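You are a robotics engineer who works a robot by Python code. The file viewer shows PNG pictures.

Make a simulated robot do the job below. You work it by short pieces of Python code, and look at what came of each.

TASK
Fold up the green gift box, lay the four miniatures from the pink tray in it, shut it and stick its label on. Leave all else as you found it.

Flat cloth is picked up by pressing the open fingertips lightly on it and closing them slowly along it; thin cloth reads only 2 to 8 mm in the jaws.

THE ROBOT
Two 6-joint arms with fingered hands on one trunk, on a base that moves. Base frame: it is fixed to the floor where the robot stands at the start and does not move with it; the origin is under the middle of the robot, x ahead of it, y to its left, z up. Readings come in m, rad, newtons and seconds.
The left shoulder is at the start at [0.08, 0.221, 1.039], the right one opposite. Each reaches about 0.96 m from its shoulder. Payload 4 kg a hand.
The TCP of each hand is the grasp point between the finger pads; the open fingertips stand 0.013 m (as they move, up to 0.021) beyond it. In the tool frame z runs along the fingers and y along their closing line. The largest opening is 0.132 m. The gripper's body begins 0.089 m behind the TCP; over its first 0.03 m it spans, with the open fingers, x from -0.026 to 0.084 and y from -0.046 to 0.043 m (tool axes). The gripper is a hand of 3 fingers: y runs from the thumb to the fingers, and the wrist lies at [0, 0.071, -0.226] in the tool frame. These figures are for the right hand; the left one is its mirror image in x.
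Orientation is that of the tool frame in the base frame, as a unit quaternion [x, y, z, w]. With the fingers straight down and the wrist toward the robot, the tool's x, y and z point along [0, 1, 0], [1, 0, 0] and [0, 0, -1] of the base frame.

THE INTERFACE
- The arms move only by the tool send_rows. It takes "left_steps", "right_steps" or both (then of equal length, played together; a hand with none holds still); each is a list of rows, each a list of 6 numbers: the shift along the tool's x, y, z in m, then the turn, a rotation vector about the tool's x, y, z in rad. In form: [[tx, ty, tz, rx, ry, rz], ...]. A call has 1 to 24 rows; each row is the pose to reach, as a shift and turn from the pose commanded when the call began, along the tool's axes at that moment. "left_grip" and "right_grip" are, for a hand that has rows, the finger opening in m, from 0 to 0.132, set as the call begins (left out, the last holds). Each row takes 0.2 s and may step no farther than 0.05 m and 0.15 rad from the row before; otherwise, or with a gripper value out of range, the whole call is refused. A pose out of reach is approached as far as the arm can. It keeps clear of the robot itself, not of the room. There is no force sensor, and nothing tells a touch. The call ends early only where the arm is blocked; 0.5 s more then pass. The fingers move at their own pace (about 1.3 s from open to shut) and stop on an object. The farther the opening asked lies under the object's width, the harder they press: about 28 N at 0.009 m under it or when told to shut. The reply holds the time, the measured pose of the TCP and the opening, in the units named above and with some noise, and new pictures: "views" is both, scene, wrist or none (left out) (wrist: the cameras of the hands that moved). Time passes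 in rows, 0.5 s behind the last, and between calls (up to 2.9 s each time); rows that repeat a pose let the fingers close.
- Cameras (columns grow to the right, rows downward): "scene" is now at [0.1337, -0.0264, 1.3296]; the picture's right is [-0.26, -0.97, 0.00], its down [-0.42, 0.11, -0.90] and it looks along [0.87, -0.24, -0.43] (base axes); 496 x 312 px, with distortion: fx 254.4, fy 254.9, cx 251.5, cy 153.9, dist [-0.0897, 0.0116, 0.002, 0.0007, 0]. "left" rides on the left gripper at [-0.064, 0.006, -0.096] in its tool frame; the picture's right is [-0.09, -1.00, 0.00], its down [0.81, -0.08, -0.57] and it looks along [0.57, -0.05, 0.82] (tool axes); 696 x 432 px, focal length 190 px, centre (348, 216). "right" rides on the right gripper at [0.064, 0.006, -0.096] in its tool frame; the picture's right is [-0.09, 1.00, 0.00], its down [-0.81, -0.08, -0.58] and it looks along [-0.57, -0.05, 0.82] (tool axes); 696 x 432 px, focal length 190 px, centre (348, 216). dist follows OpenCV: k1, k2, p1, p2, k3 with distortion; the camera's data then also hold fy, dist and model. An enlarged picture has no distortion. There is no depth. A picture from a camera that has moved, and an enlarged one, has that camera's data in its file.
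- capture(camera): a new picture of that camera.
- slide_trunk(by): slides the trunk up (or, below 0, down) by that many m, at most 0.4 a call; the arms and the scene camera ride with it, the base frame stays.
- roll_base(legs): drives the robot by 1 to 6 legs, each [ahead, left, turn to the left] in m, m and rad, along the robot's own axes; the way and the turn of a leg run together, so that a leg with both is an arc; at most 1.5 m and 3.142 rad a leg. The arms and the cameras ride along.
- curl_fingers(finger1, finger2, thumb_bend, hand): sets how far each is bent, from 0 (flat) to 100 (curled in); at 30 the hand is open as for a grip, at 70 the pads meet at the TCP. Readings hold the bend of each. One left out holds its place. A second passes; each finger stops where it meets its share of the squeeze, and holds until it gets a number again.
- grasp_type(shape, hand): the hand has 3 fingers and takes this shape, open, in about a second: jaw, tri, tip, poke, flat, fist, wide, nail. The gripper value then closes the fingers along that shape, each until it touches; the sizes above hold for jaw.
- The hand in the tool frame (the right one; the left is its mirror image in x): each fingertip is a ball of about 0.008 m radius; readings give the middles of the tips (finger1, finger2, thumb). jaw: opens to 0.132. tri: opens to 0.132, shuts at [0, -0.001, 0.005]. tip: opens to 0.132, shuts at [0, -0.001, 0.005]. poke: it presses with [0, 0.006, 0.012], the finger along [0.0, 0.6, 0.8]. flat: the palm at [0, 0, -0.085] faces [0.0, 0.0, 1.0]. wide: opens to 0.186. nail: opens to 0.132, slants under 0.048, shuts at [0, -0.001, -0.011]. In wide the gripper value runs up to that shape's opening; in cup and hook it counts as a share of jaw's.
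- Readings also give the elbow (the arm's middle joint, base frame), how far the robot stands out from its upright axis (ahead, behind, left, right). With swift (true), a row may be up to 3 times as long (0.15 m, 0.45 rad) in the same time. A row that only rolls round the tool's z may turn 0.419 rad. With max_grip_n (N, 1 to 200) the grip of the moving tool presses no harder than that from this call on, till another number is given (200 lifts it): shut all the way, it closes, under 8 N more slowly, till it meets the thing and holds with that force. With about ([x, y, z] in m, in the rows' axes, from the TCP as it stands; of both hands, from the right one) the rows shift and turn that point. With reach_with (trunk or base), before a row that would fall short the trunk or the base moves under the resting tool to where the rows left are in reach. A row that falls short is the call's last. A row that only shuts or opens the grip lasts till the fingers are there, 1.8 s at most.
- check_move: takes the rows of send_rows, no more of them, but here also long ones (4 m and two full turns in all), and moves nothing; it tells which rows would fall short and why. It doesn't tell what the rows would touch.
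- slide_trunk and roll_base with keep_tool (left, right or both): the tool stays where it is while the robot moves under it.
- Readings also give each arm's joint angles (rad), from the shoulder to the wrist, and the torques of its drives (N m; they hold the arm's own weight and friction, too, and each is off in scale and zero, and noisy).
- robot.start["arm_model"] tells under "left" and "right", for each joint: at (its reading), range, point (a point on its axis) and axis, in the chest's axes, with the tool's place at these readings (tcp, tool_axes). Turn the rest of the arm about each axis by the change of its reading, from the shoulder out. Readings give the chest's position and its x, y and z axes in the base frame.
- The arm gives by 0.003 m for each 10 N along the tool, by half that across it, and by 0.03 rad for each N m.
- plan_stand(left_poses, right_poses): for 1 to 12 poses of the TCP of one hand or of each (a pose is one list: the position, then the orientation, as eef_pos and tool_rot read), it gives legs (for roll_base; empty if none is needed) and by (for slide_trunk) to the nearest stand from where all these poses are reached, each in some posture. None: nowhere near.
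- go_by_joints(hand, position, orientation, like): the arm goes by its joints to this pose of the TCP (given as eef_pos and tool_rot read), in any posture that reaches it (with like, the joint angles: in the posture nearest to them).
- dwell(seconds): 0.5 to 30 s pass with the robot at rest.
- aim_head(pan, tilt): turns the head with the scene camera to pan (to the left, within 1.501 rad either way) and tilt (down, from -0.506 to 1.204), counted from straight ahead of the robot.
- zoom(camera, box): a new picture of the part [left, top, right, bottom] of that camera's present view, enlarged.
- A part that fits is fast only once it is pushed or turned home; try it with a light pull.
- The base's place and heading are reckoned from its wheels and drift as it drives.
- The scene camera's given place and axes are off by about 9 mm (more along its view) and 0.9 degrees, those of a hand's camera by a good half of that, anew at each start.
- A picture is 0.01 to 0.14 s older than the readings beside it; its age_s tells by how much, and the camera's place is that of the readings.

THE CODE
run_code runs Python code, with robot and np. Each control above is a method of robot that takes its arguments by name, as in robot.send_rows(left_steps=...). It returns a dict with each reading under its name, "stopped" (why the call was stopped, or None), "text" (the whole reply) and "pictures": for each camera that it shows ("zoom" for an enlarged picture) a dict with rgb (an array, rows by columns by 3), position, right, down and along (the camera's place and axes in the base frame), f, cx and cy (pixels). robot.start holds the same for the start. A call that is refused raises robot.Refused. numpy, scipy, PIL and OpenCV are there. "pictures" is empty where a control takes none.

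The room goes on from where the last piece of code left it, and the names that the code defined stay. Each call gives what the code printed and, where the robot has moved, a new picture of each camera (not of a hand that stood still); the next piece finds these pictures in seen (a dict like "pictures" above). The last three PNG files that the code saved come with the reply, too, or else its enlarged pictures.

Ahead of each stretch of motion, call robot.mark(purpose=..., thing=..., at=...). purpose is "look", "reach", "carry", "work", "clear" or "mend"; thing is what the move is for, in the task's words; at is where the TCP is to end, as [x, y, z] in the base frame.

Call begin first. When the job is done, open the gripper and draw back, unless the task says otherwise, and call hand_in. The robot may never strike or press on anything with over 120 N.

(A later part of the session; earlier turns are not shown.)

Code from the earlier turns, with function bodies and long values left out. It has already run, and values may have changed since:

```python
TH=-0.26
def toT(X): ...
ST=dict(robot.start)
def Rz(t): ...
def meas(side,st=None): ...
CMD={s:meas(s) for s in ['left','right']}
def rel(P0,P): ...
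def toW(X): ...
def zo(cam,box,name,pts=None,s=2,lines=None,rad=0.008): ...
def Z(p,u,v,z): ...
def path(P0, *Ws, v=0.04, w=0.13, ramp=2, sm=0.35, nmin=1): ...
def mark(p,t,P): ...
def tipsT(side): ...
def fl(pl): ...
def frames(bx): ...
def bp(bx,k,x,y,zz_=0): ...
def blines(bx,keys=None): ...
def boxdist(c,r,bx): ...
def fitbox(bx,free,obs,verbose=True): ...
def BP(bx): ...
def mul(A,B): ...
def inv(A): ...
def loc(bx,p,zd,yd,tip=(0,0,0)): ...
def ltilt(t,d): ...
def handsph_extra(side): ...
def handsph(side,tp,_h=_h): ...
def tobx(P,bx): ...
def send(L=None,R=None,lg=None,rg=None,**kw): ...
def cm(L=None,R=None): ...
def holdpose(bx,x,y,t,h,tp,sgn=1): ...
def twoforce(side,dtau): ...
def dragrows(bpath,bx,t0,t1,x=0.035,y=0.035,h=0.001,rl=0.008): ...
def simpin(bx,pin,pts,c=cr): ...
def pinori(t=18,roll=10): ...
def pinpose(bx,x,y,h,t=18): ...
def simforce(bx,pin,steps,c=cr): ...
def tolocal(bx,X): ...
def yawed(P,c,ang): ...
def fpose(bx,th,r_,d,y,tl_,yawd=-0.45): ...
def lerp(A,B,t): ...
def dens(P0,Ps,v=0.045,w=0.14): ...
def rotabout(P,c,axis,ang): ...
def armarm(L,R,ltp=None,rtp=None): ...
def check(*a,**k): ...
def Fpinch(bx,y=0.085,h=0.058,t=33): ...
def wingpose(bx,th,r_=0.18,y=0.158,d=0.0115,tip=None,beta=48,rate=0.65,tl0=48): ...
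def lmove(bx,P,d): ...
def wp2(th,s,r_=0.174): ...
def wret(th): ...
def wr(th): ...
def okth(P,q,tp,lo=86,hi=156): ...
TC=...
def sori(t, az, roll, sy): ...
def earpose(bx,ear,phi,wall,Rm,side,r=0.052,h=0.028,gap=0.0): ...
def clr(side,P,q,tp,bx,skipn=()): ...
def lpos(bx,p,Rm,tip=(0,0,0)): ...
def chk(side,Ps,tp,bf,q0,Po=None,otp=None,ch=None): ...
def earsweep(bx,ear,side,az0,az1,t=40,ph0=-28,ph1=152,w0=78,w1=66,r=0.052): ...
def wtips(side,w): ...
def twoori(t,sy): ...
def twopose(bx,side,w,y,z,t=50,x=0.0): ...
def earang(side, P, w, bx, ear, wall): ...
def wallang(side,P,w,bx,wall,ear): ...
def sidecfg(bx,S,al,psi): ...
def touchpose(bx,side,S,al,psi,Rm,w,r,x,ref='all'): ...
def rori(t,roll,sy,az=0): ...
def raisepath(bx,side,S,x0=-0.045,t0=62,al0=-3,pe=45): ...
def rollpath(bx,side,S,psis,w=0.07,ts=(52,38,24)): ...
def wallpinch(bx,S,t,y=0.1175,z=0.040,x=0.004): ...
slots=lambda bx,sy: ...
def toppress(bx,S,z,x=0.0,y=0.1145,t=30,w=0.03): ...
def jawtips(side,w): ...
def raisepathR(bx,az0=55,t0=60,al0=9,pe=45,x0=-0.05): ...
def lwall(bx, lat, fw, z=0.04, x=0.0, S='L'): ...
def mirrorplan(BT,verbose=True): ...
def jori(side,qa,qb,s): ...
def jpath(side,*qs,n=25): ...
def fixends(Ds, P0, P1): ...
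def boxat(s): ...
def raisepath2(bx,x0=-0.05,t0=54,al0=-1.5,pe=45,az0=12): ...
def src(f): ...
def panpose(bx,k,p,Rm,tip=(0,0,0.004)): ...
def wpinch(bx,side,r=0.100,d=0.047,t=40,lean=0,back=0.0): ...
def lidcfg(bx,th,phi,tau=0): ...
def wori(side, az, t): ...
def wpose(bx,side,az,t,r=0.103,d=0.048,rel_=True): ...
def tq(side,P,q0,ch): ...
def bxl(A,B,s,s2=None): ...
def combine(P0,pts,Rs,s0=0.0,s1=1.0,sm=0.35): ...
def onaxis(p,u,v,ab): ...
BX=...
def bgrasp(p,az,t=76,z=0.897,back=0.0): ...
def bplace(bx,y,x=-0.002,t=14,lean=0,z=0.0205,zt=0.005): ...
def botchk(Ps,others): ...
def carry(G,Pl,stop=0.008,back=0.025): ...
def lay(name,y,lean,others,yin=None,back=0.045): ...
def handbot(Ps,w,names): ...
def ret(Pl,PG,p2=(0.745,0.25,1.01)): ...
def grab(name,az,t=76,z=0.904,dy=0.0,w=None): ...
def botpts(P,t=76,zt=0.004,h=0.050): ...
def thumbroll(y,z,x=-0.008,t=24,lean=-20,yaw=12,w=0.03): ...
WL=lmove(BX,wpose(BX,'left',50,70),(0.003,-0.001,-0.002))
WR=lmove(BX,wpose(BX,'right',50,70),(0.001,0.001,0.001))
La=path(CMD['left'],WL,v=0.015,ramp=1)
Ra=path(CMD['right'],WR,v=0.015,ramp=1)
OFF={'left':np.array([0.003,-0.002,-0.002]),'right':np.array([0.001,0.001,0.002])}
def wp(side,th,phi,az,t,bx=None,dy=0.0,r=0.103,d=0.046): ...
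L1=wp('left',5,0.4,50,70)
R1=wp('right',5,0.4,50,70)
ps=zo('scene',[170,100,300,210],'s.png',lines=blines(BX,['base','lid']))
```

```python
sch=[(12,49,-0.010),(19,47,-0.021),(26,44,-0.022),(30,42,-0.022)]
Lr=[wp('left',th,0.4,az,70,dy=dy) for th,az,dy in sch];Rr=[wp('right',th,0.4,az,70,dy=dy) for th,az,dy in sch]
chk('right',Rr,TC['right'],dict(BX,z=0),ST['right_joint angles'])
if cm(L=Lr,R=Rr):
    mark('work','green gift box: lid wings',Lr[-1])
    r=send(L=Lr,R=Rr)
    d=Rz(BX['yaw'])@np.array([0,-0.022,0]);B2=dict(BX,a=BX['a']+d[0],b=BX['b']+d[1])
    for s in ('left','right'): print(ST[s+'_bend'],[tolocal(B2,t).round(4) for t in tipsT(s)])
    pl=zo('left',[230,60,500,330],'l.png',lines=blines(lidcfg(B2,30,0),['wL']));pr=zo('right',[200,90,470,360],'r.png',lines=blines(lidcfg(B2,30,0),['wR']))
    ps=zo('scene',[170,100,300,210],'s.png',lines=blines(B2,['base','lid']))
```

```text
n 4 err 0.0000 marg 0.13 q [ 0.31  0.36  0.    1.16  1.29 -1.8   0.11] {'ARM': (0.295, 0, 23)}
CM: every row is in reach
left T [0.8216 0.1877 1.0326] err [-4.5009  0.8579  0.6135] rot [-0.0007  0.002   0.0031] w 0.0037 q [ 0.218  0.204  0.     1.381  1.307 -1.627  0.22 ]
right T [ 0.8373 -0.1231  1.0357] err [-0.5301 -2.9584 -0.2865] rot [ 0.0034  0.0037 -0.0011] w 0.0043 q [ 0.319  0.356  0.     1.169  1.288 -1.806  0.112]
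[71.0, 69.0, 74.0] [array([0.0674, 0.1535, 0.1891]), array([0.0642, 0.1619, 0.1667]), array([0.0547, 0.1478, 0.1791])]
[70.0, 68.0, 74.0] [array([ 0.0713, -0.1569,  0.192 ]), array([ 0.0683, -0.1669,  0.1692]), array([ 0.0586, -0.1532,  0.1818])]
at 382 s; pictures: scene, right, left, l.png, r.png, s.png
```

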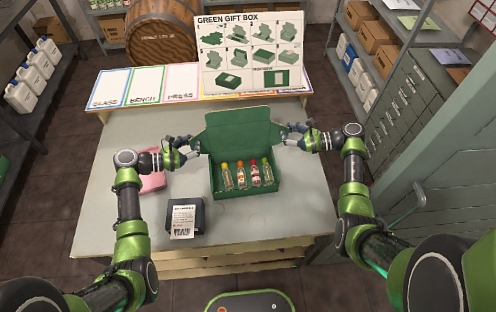

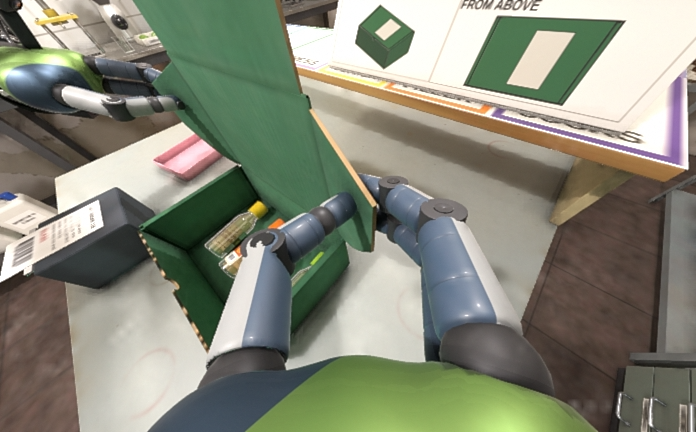

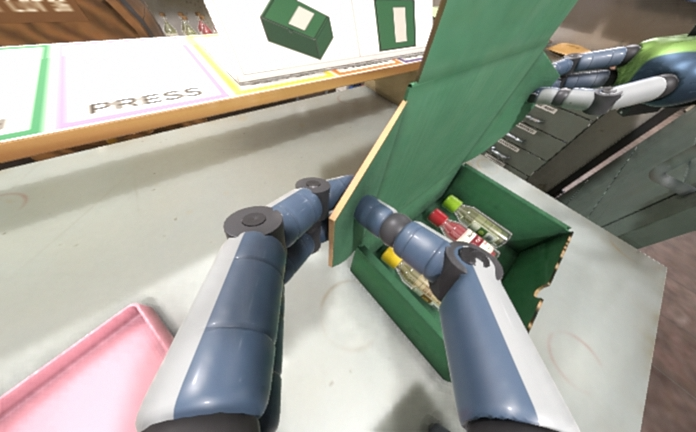

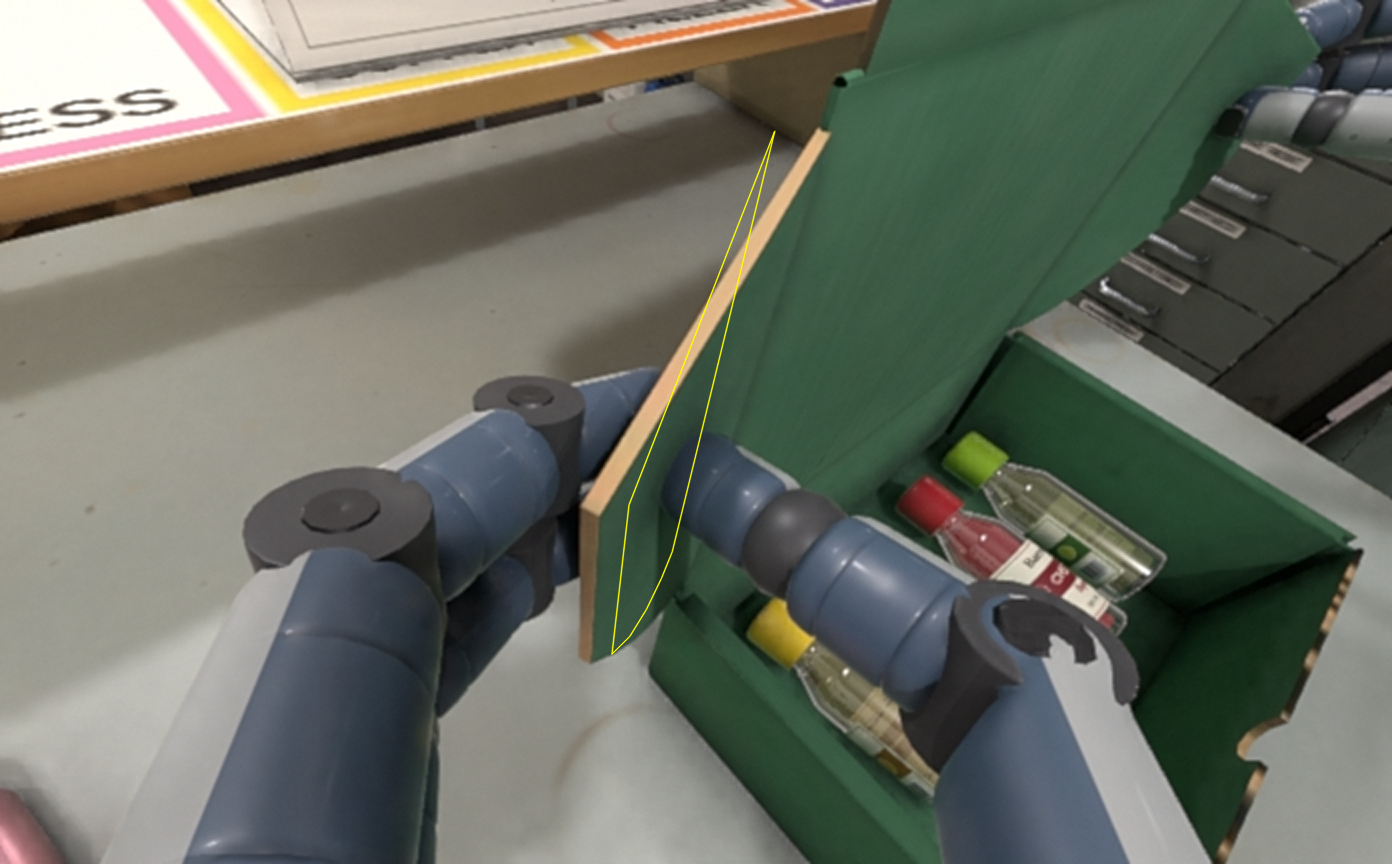

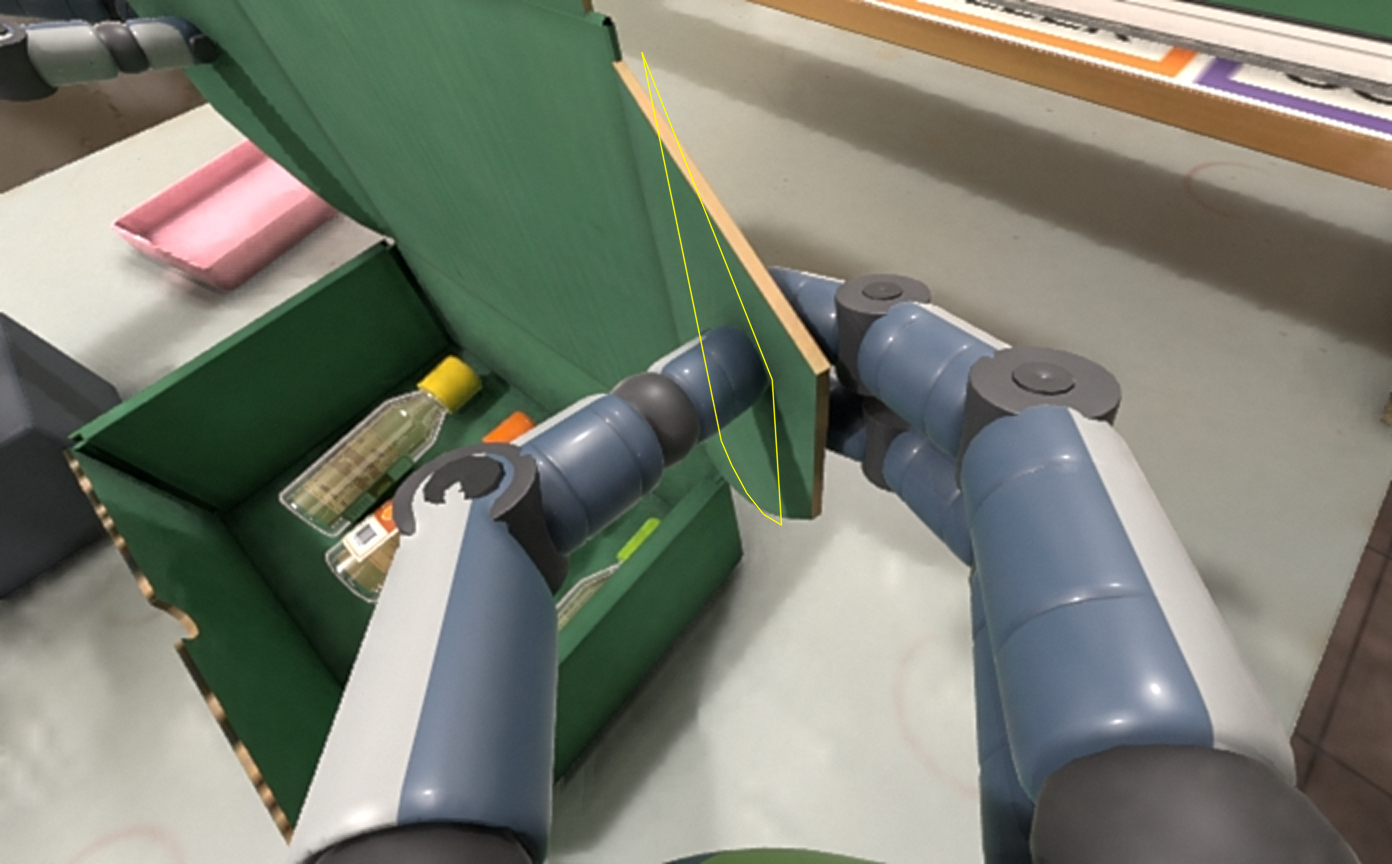

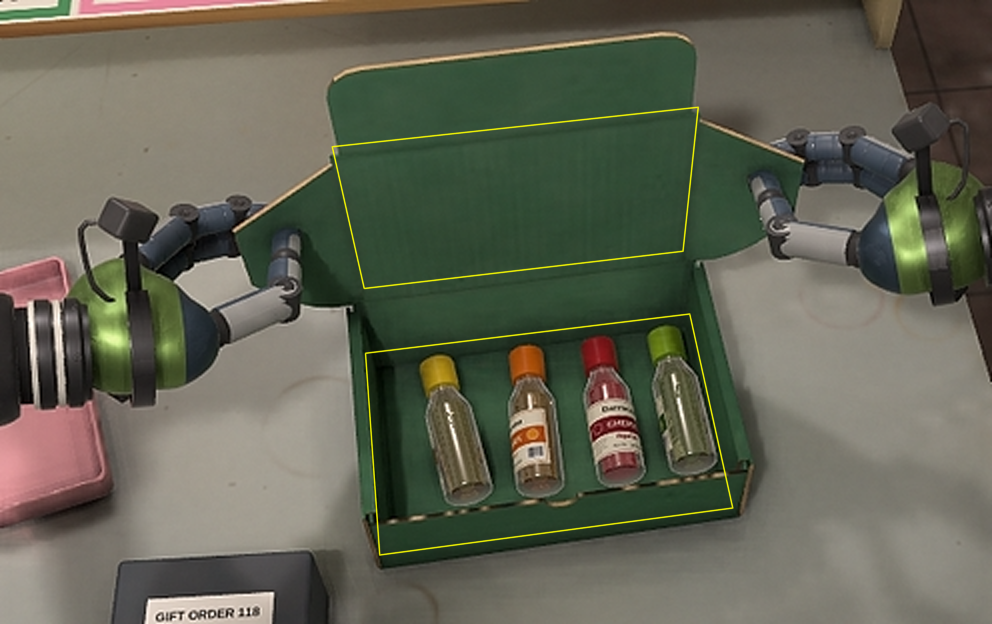

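```python
B2=fitbox(lidcfg(B2,22,0),['a','b','yaw','lid','wL','wR'],[(ps,(235,229),'wL',(0.278,0.179)),(ps,(802,161),'wR',(0.278,-0.179)),(pr,(818,374),'wR',(0.278,-0.179)),(pl,(598,516),'wL',(0.278,0.179)),(ps,(381,567),'base',(-0.083,0.124)),(ps,(744,516),'base',(-0.083,-0.124)),(pr,(742,556),'base',(0.083,-0.124)),(pl,(651,672),'base',(0.083,0.124)),(pr,(614,63),'wR',(0.303,-0.112)),(pl,(830,133),'wL',(0.303,0.112))])
p1=zo('scene',[243,150,287,190],'s.png',lines=[np.array([toW(bp(B2,'base',x,-0.1145)) for x in (-0.078,0.078)])])
for k,uv in (('yellow',(439,373)),('orange',(527,362)),('red',(599,352)),('green',(666,342))): print(k,tolocal(B2,Z(ps,*uv,BX['z']+0.017)).round(4))
print(tolocal(B2,Z(ps,693,459,BX['z']+0.017)).round(4))
```

```text
{'a': 0.762, 'b': 0.029, 'yaw': 0.058, 'z': 0.8534, 'F': 86, 'eFL': 90, 'eFR': 90, 'B': 87, 'lid': 2.8204, 'wL': 17.9939, 'eBL': 90, 'roll': 0, 'pitch': 0, 'tuck': 0, 'eBR': 90, 'L': 90, 'Ls': 90, 'Li': 90, 'R': 90, 'Rs': 90, 'Ri': 90, 'wR': 19.0604} res mm [ 1.4  0.5  0.7  0.6  0.6  0.3 -0.6 -0.7 -0.5  3.6 -0.3  2.2  2.  -2.6 -0.6 -2.   1.   1.1 -2.1  4.2]
yellow [0.0547 0.0694 0.017 ]
orange [0.0541 0.0061 0.017 ]
red [ 0.0544 -0.0462  0.017 ]
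green [ 0.0553 -0.0956  0.017 ]
[-0.041  -0.0961  0.017 ]
at 382 s; pictures: s.png
```

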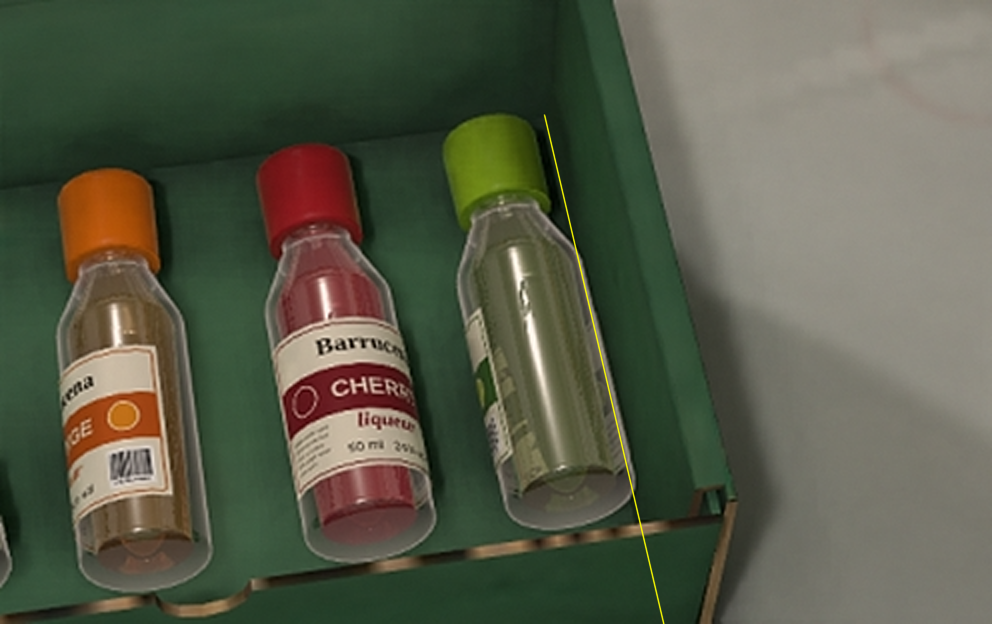

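```python
BX=B2
def pinchrd(side,bx):
    k='wL' if side=='left' else 'wR';Re,te=frames(bx)[k];p,Rm=meas(side);l=(toT(p+Rm@[0,0,0.004])-te)@Re;return l[0]-0.157,abs(l[1])-0.112,l[2]
RD={s:pinchrd(s,BX) for s in ('left','right')};print(RD)
OFF={'left':np.array([0.004,-0.001,-0.001]),'right':np.array([0.001,0.002,0.0005])}
def wp(side,th,phi,az,t,dz=0.0,dy=0.0):
    return lmove(BX,wpose(lidcfg(BX,th,phi),side,az,t,r=RD[side][0],d=RD[side][1]),OFF[side]+[0,dy,dz])
for s in RD: print(np.round(rel(CMD[s],wp(s,18.5,0,42,70)),4))
sch=[(23,38,0.003),(29,33,0.007),(35,28,0.003),(41,24,0.0),(45,22,0.0)]
Lr=[wp('left',th,0,az,70,dy=dz*0.6) for th,az,dz in sch];Rr=[wp('right',th,0,az,70,dz=dz,dy=dz*0.6) for th,az,dz in sch]
if cm(L=Lr,R=Rr):
    mark('work','green gift box: lid wings',Lr[-1])
    r=send(L=Lr,R=Rr)
    for s in ('left','right'): print(ST[s+'_bend'],[tolocal(BX,t).round(4) for t in tipsT(s)])
    pl=zo('left',[230,60,500,330],'l.png',lines=blines(lidcfg(BX,45,0),['wL']));pr=zo('right',[200,90,470,360],'r.png',lines=blines(lidcfg(BX,45,0),['wR']))
    ps=zo('scene',[170,100,300,210],'s.png',lines=blines(BX,['base','lid']))
```

```text
{'left': (np.float64(0.10141578043849883), np.float64(0.04264621042355833), np.float64(0.00022953950895742852)), 'right': (np.float64(0.1045051635863937), np.float64(0.044502809169673405), np.float64(0.0011753664741150297))}
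[ 0.0004  0.0007  0.0002 -0.0108  0.0052 -0.0089]
[ 0.0005  0.0034  0.0008  0.014  -0.0052 -0.0001]
CM: every row is in reach
left T [0.8056 0.1782 1.032 ] err [-3.9393  2.5977  0.4241] rot [ 0.0005 -0.0077 -0.0016] w 0.0036 q [ 0.089 -0.021  0.     1.649  1.26  -1.171  0.4  ]
right T [ 0.8207 -0.1132  1.0365] err [-1.1671 -1.4805  0.3348] rot [ 0.0037 -0.0063 -0.0013] w 0.0043 q [ 0.257  0.103  0.     1.513  1.304 -1.445  0.305]
[70.0, 68.0, 77.0] [array([0.063 , 0.1492, 0.1889]), array([0.0563, 0.1561, 0.1652]), array([0.0515, 0.1427, 0.1783])]
[70.0, 67.0, 76.0] [array([ 0.0614, -0.1492,  0.1928]), array([ 0.0551, -0.1575,  0.1699]), array([ 0.0503, -0.1428,  0.1821])]
at 383 s; pictures: scene, right, left, l.png, r.png, s.png
```

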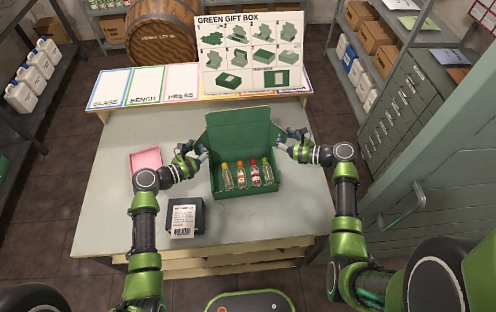

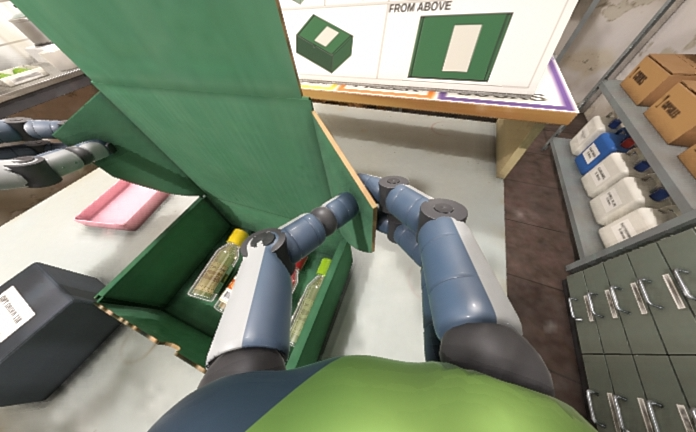

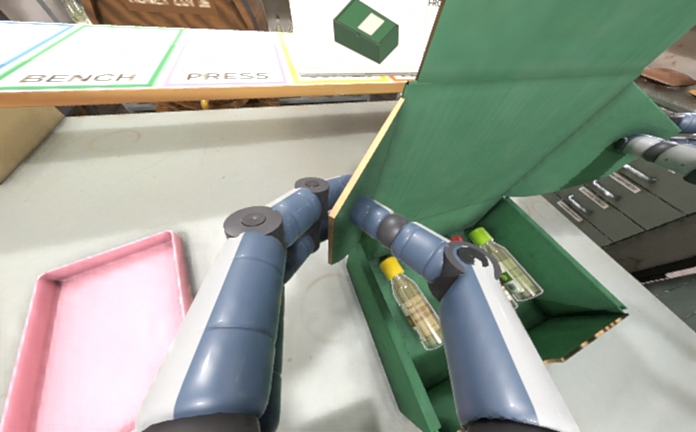

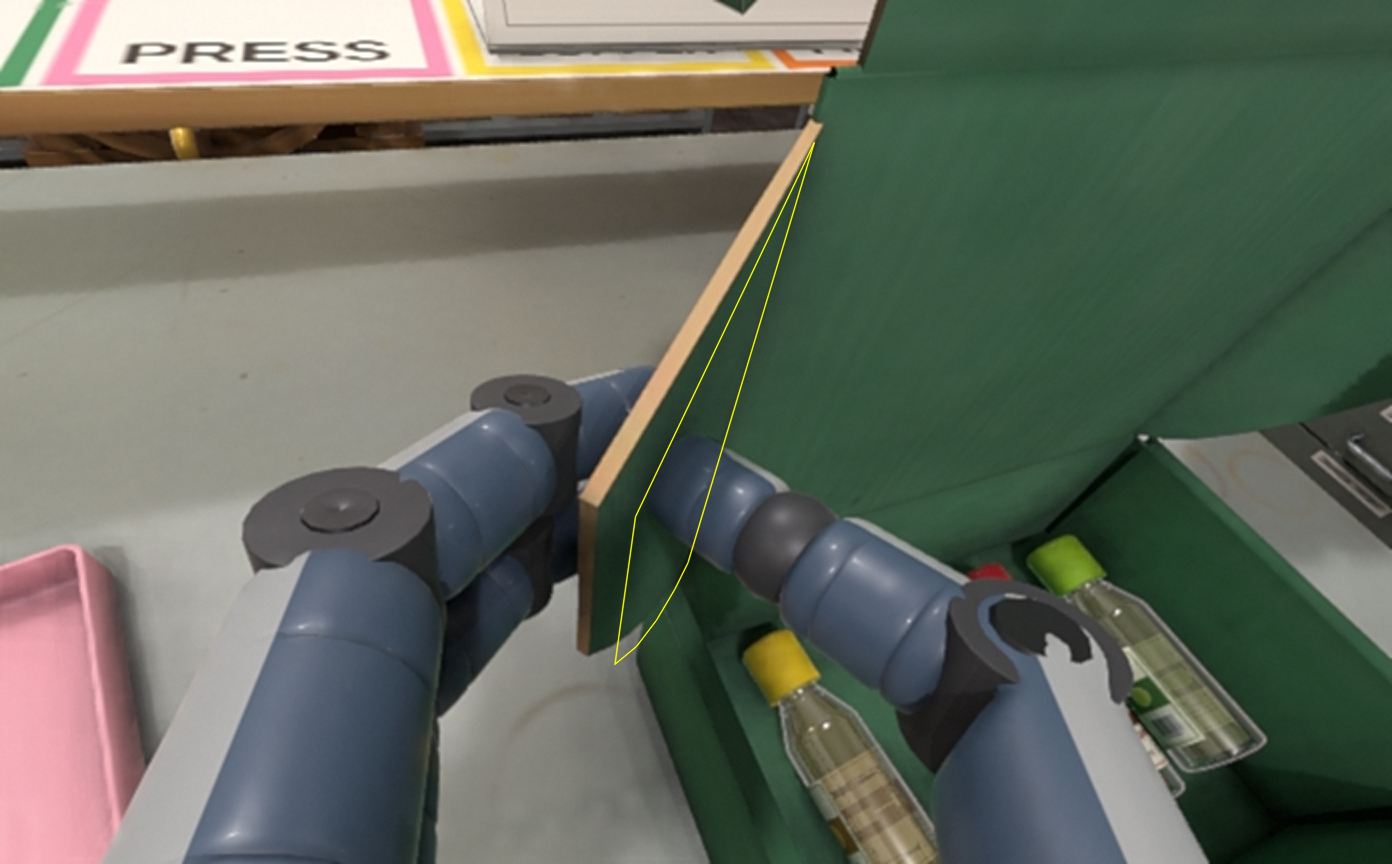

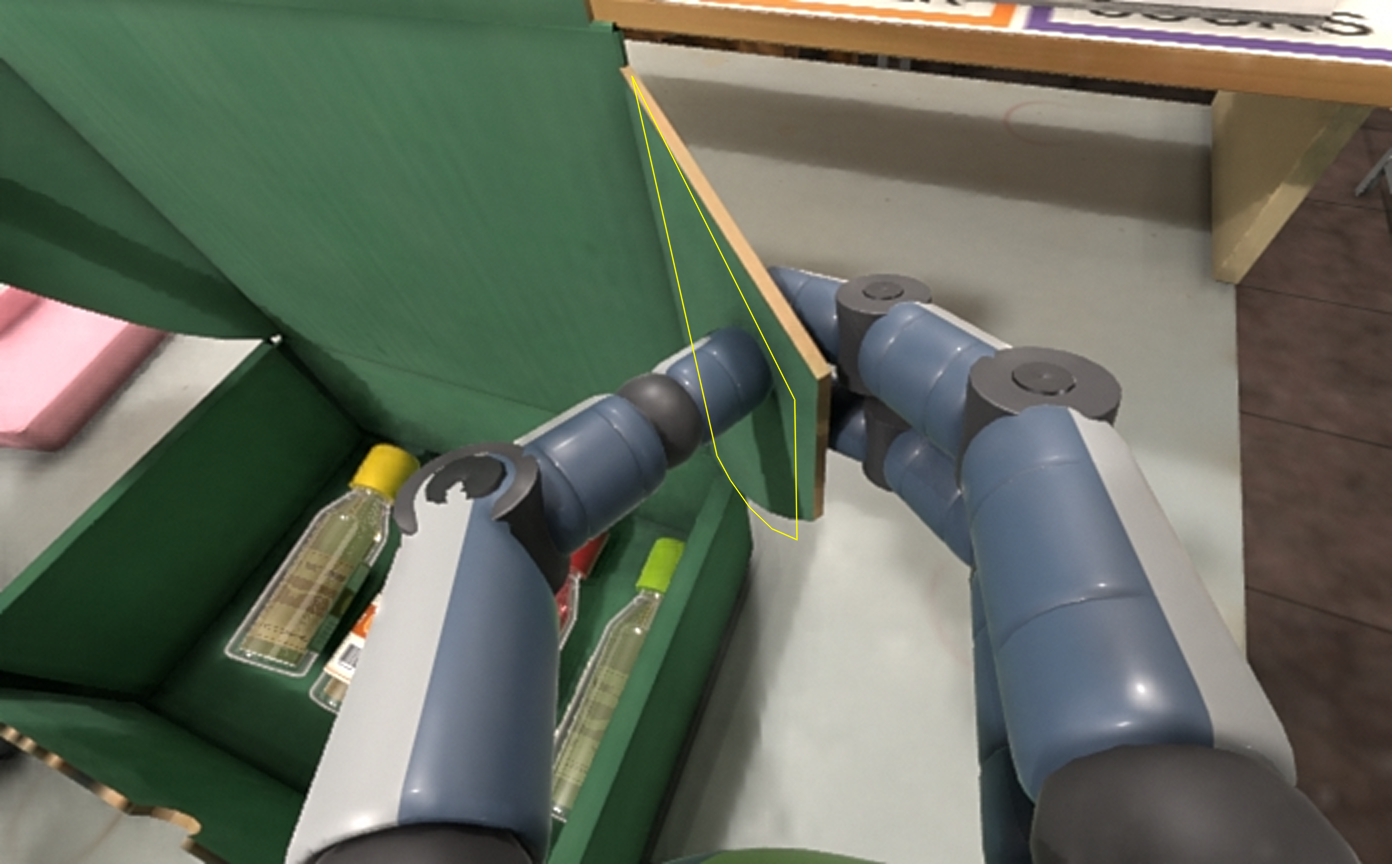

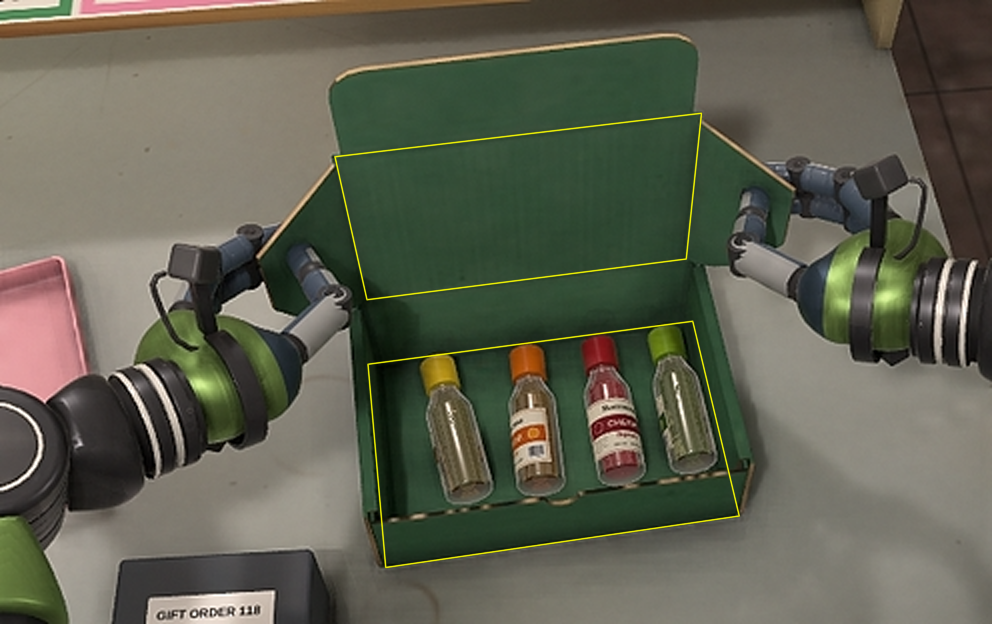

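```python
sch=[(50,19),(57,16),(65,14),(73,13),(81,13),(88,13),(94,13),(97,13)]
Lr=[wp('left',th,0,az,70) for th,az in sch];Rr=[wp('right',th,0,az,70) for th,az in sch]
chk('left',Lr,TC['left'],lambda i:lidcfg(BX,sch[i][0],0),ST['left_joint angles'],Po=Rr[-1])
if cm(L=Lr,R=Rr):
    mark('work','green gift box: lid wings',Lr[-1])
    r=send(L=Lr,R=Rr)
    for s in ('left','right'): print(ST[s+'_bend'],[tolocal(BX,t).round(4) for t in tipsT(s)])
    pl=zo('left',[230,60,500,330],'l.png',lines=blines(lidcfg(BX,95,0),['wL']));pr=zo('right',[200,60,470,330],'r.png',lines=blines(lidcfg(BX,95,0),['wR']))
    ps=zo('scene',[190,100,300,200],'s.png')
```

```text
n 8 err 0.0000 marg 0.86 q [-0.1  -0.08  0.    1.71  1.16 -0.85  0.55] {'wL': (-0.005, 0, 23), 'ARM': (0.134, 7, 19)}
CM: every row is in reach
left T [0.7943 0.14   1.0336] err [-3.6874  0.6337  2.0241] rot [-0.0037 -0.004   0.0114] w 0.0018 q [-0.099 -0.101  0.     1.733  1.159 -0.841  0.553]
right T [ 0.8033 -0.079   1.0363] err [-2.2941 -3.4434  0.1348] rot [ 0.0059 -0.0036 -0.0158] w 0.0042 q [ 0.113 -0.037  0.     1.674  1.255 -1.152  0.424]
[70.0, 71.0, 72.0] [array([0.0487, 0.1168, 0.1891]), array([0.039 , 0.1158, 0.1682]), array([0.0396, 0.1016, 0.1795])]
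[69.0, 70.0, 73.0] [array([ 0.0452, -0.1179,  0.1927]), array([ 0.0345, -0.1192,  0.1701]), array([ 0.0359, -0.1047,  0.1821])]
at 386 s; pictures: scene, right, left, l.png, r.png, s.png
```

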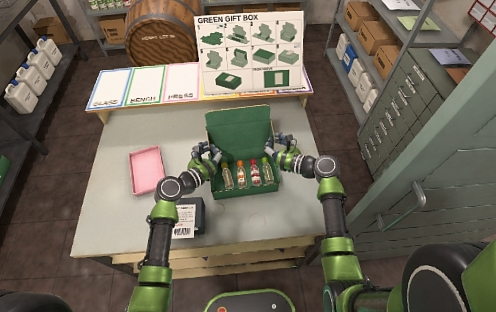

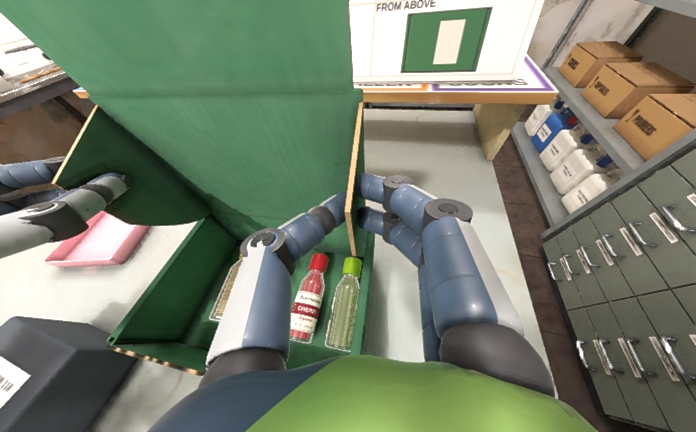

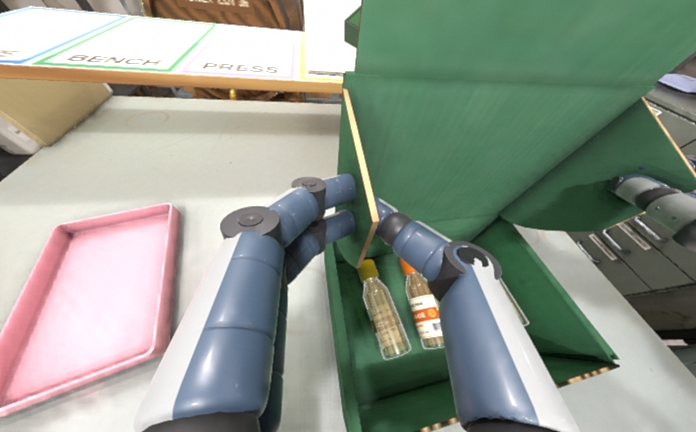

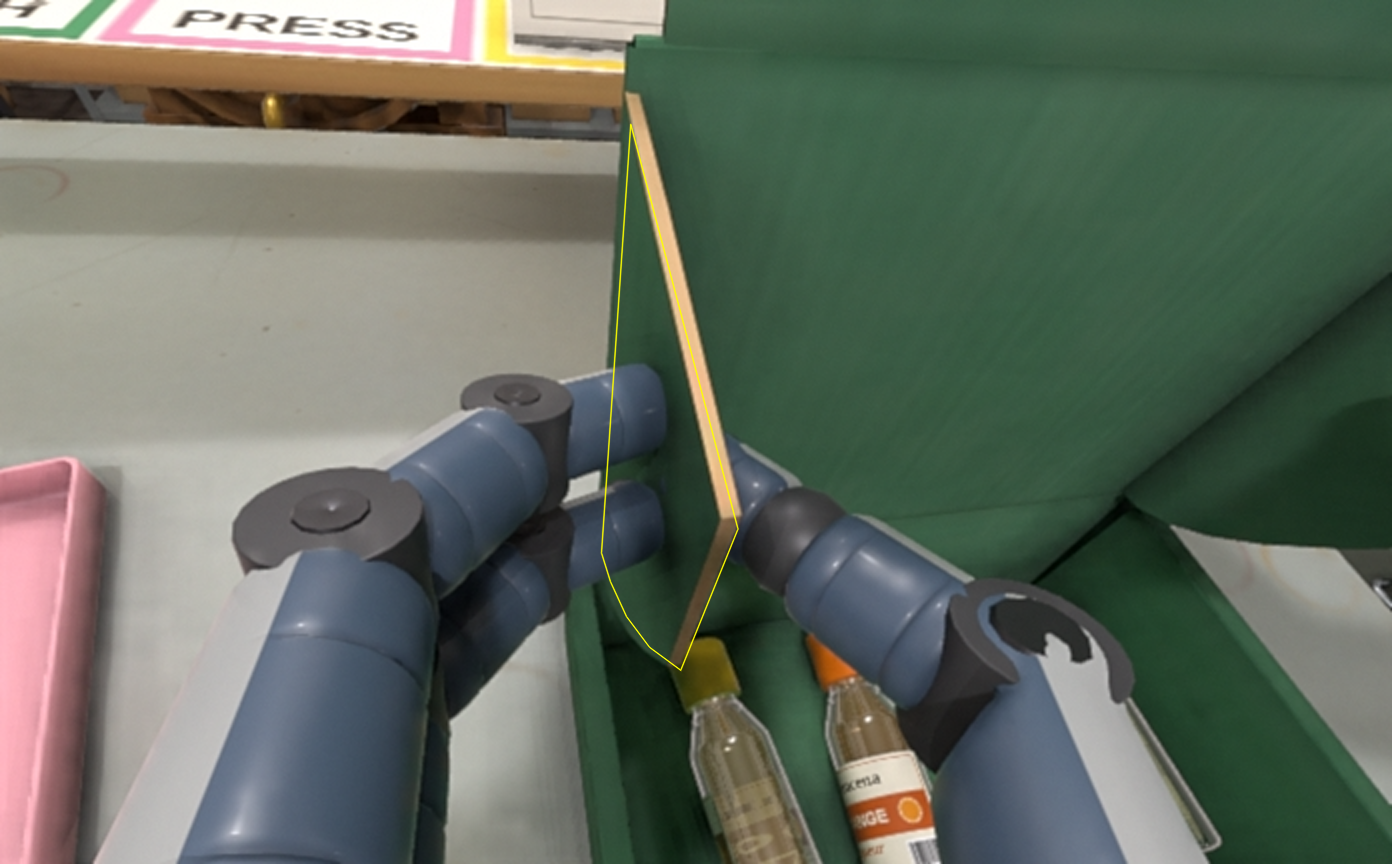

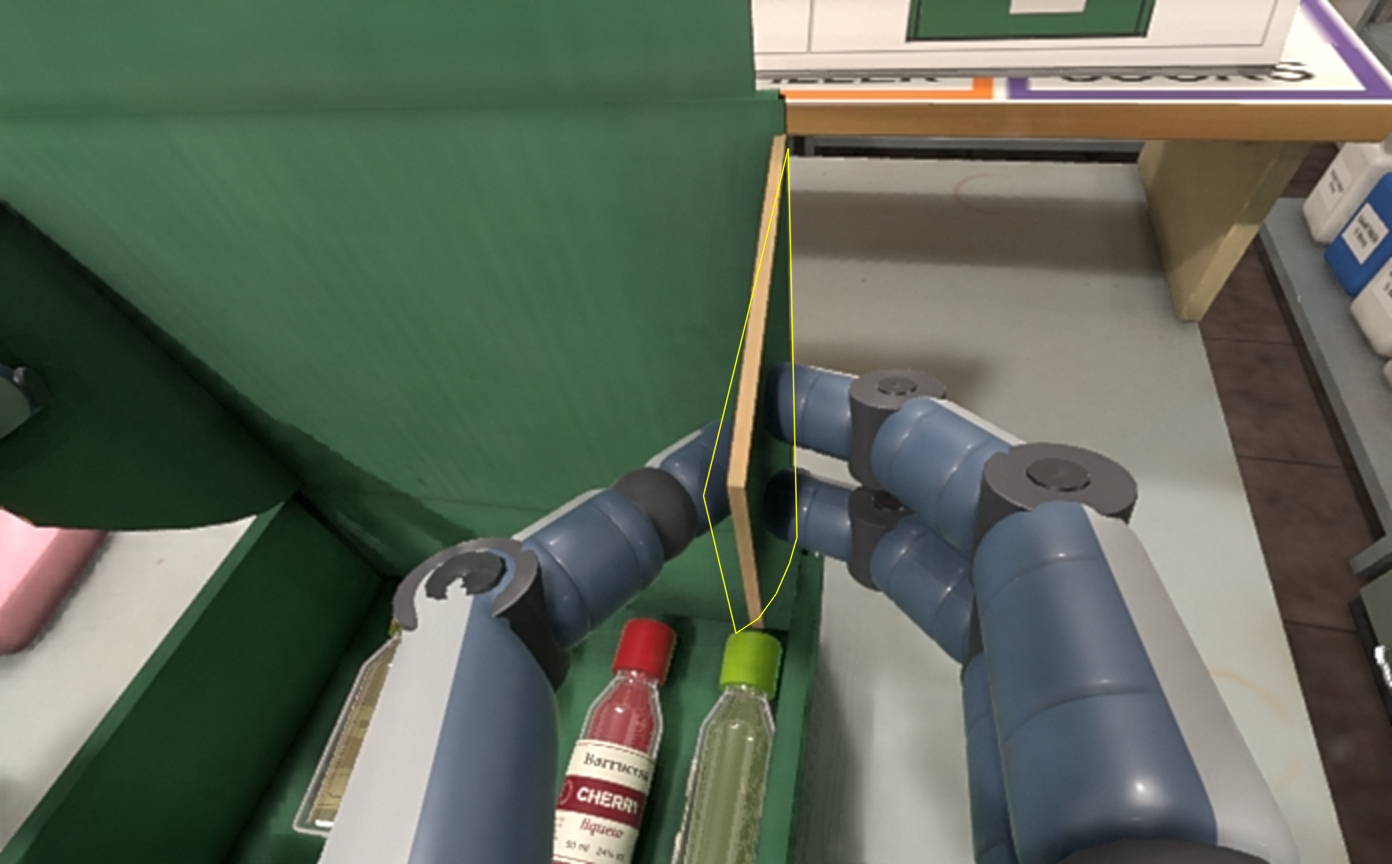

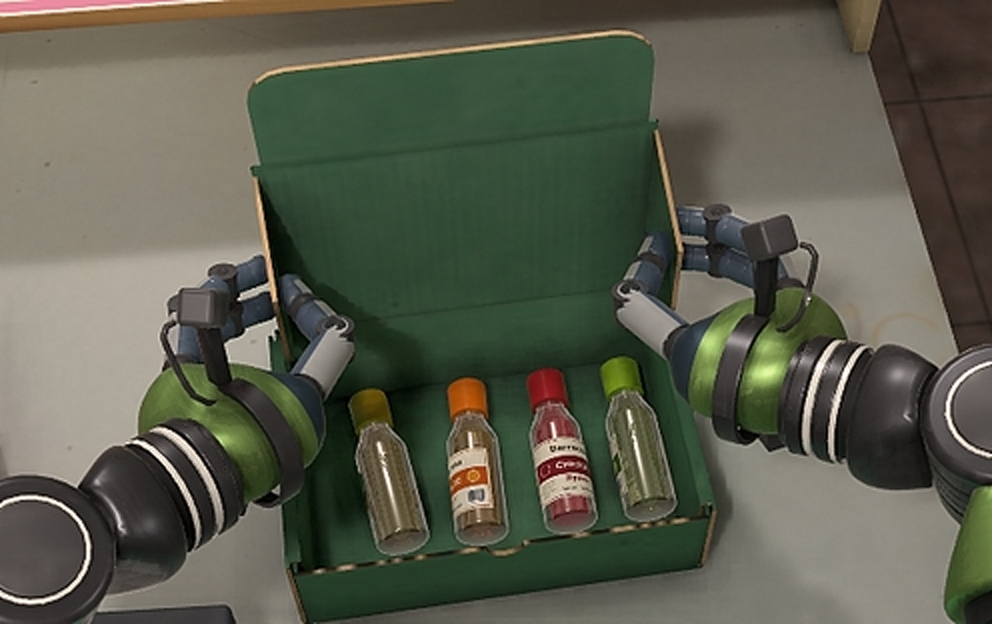

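```python
B3=fitbox(lidcfg(BX,93,0),['a','b','yaw','lid','wL','wR'],[(pr,(729,486),'wR',(0.278,-0.179)),(pr,(756,628),'wR',(0.219,-0.179)),(pl,(733,518),'wL',(0.278,0.179)),(pl,(679,668),'wL',(0.219,0.179)),(ps,(305,622),'base',(-0.083,0.124)),(ps,(707,565),'base',(-0.083,-0.124)),(pr,(774,140),'wR',(0.303,-0.112)),(pl,(640,97),'wL',(0.303,0.112)),(ps,(655,124),'lid',(0.31,-0.112)),(ps,(253,170),'lid',(0.31,0.112))])
RD={s:pinchrd(s,B3) for s in ('left','right')};print(np.round(list(RD.values()),4))
BX=B3
def wq(side,th,phi,az,tw,bx=None):
    b=lidcfg(bx or BX,th,phi);sy=1 if side=='left' else -1;r,d,_=RD[side]
    p=tolocal(b,bp(b,'wL' if sy>0 else 'wR',0.157+r,sy*(0.112+d),0.0))
    return lpos(b,p+OFF[side],wori(side,az,tw),tip=(0,0,0.004))
ph0=BX['lid']+BX['B']-90
for s in RD:
    OFF[s]=np.zeros(3);P=wq(s,BX['wL' if s=='left' else 'wR'],ph0,13,70);OFF[s]=Rz(-TH-BX['yaw'])@(CMD[s][0]-P[0]);print(s,OFF[s].round(4))
phs=[2,5,9,14,19,24,29,34,39,43,46,48]
Lr=[wq('left',95,f,np.interp(f,[0,48],[13,20]),np.interp(f,[0,48],[70,78])) for f in phs];Rr=[wq('right',95,f,np.interp(f,[0,48],[13,20]),np.interp(f,[0,48],[70,78])) for f in phs]
ql=chk('left',Lr,TC['left'],lambda i:lidcfg(BX,95,phs[i]),ST['left_joint angles'],Po=Rr[-1]);qr=chk('right',Rr,TC['right'],lambda i:lidcfg(BX,95,phs[i]),ST['right_joint angles'],Po=Lr[-1])
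for tau in (30,45,55,65,75):
    o=clr('left',Lr[-1],ql,TC['left'],lidcfg(BX,90,48,tau));print(tau,round(o['tuck'],4))
cm(L=Lr,R=Rr)
```

```text
{'a': 0.7654, 'b': 0.0293, 'yaw': 0.0604, 'z': 0.8534, 'F': 86, 'eFL': 90, 'eFR': 90, 'B': 87, 'lid': 3.6285, 'wL': 95.1582, 'eBL': 90, 'roll': 0, 'pitch': 0, 'tuck': 0, 'eBR': 90, 'L': 90, 'Ls': 90, 'Li': 90, 'R': 90, 'Rs': 90, 'Ri': 90, 'wR': 91.097} res mm [ 0.3  0.7 -0.3 -0.5  0.   0.4 -0.4 -1.8 -0.1  1.4 -1.5  0.2  3.1  0.7 -2.7  4.5  1.2 -1.7  0.  -0.3]
[[0.1029 0.0443 0.0001]
 [0.1057 0.0484 0.0014]]
left [ 0.0036 -0.001  -0.002 ]
right [ 0.0025  0.0048 -0.0001]
n 12 err 0.0000 marg 0.86 q [-0.04 -0.18  0.    1.51  1.55 -0.93 -0.04] {'wL': (-0.006, 3, 7), 'L': (0.009, 11, 15), 'Ls': (0.008, 11, 15), 'Li': (0.008, 11, 15), 'printer': (0.011, 11, 31), 'label': (0.017, 11, 31), 'ARM': (0.142, 9, 19)}
n 12 err 0.0000 marg 0.71 q [ 0.21 -0.1   0.    1.43  1.47 -1.3  -0.06] {'eFR': (0.018, 11, 14), 'wR': (-0.01, 7, 7), 'R': (0.011, 11, 14), 'Rs': (0.009, 11, 15), 'Ri': (0.009, 11, 15), 'ARM': (0.141, 10, 19)}
30 0.0201
45 0.0243
55 0.0235
65 0.0135
75 0.0053
CM: every row is in reach
at 386 s; pictures: scene
```

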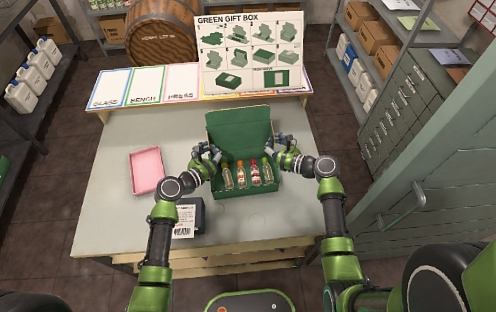

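```python
def tl_(f,side,th=95): return wq(side,th,f,np.interp(f,[0,48],[13,20]),np.interp(f,[0,48],[70,76]))
phs=[2,5,9,14,19,24,28,30]
Lr=[tl_(f,'left') for f in phs];Rr=[tl_(f,'right') for f in phs]
mark('work','green gift box: lid',Lr[-1])
r=send(L=Lr,R=Rr)
for s in ('left','right'): print(ST[s+'_bend'],[tolocal(BX,t).round(4) for t in tipsT(s)])
pl=zo('left',[230,100,500,370],'l.png',lines=blines(lidcfg(BX,95,30),['wL']));pr=zo('right',[200,100,470,370],'r.png',lines=blines(lidcfg(BX,95,30),['wR']))
ps=zo('scene',[190,110,300,210],'s.png',lines=blines(lidcfg(BX,95,30),['base','lid','tuck']))
```

```text
left T [0.7485 0.1412 1.0013] err [-5.1374  4.0489  5.3632] rot [-0.0089 -0.014   0.0217] w 0.0028 q [-0.07  -0.197  0.     1.676  1.381 -0.864  0.23 ]
right T [ 0.7575 -0.0785  1.0014] err [-2.917  -3.158   3.2058] rot [ 0.0052 -0.0164 -0.0228] w 0.0049 q [ 0.171 -0.119  0.     1.602  1.389 -1.22   0.157]
[71.0, 72.0, 70.0] [array([-0.002 ,  0.1177,  0.1586]), array([-0.009 ,  0.1178,  0.1351]), array([-0.0081,  0.1039,  0.1469])]
[70.0, 71.0, 71.0] [array([-0.0064, -0.1145,  0.1586]), array([-0.0134, -0.1143,  0.1358]), array([-0.0135, -0.1011,  0.1462])]
at 388 s; pictures: scene, right, left, l.png, r.png, s.png
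```

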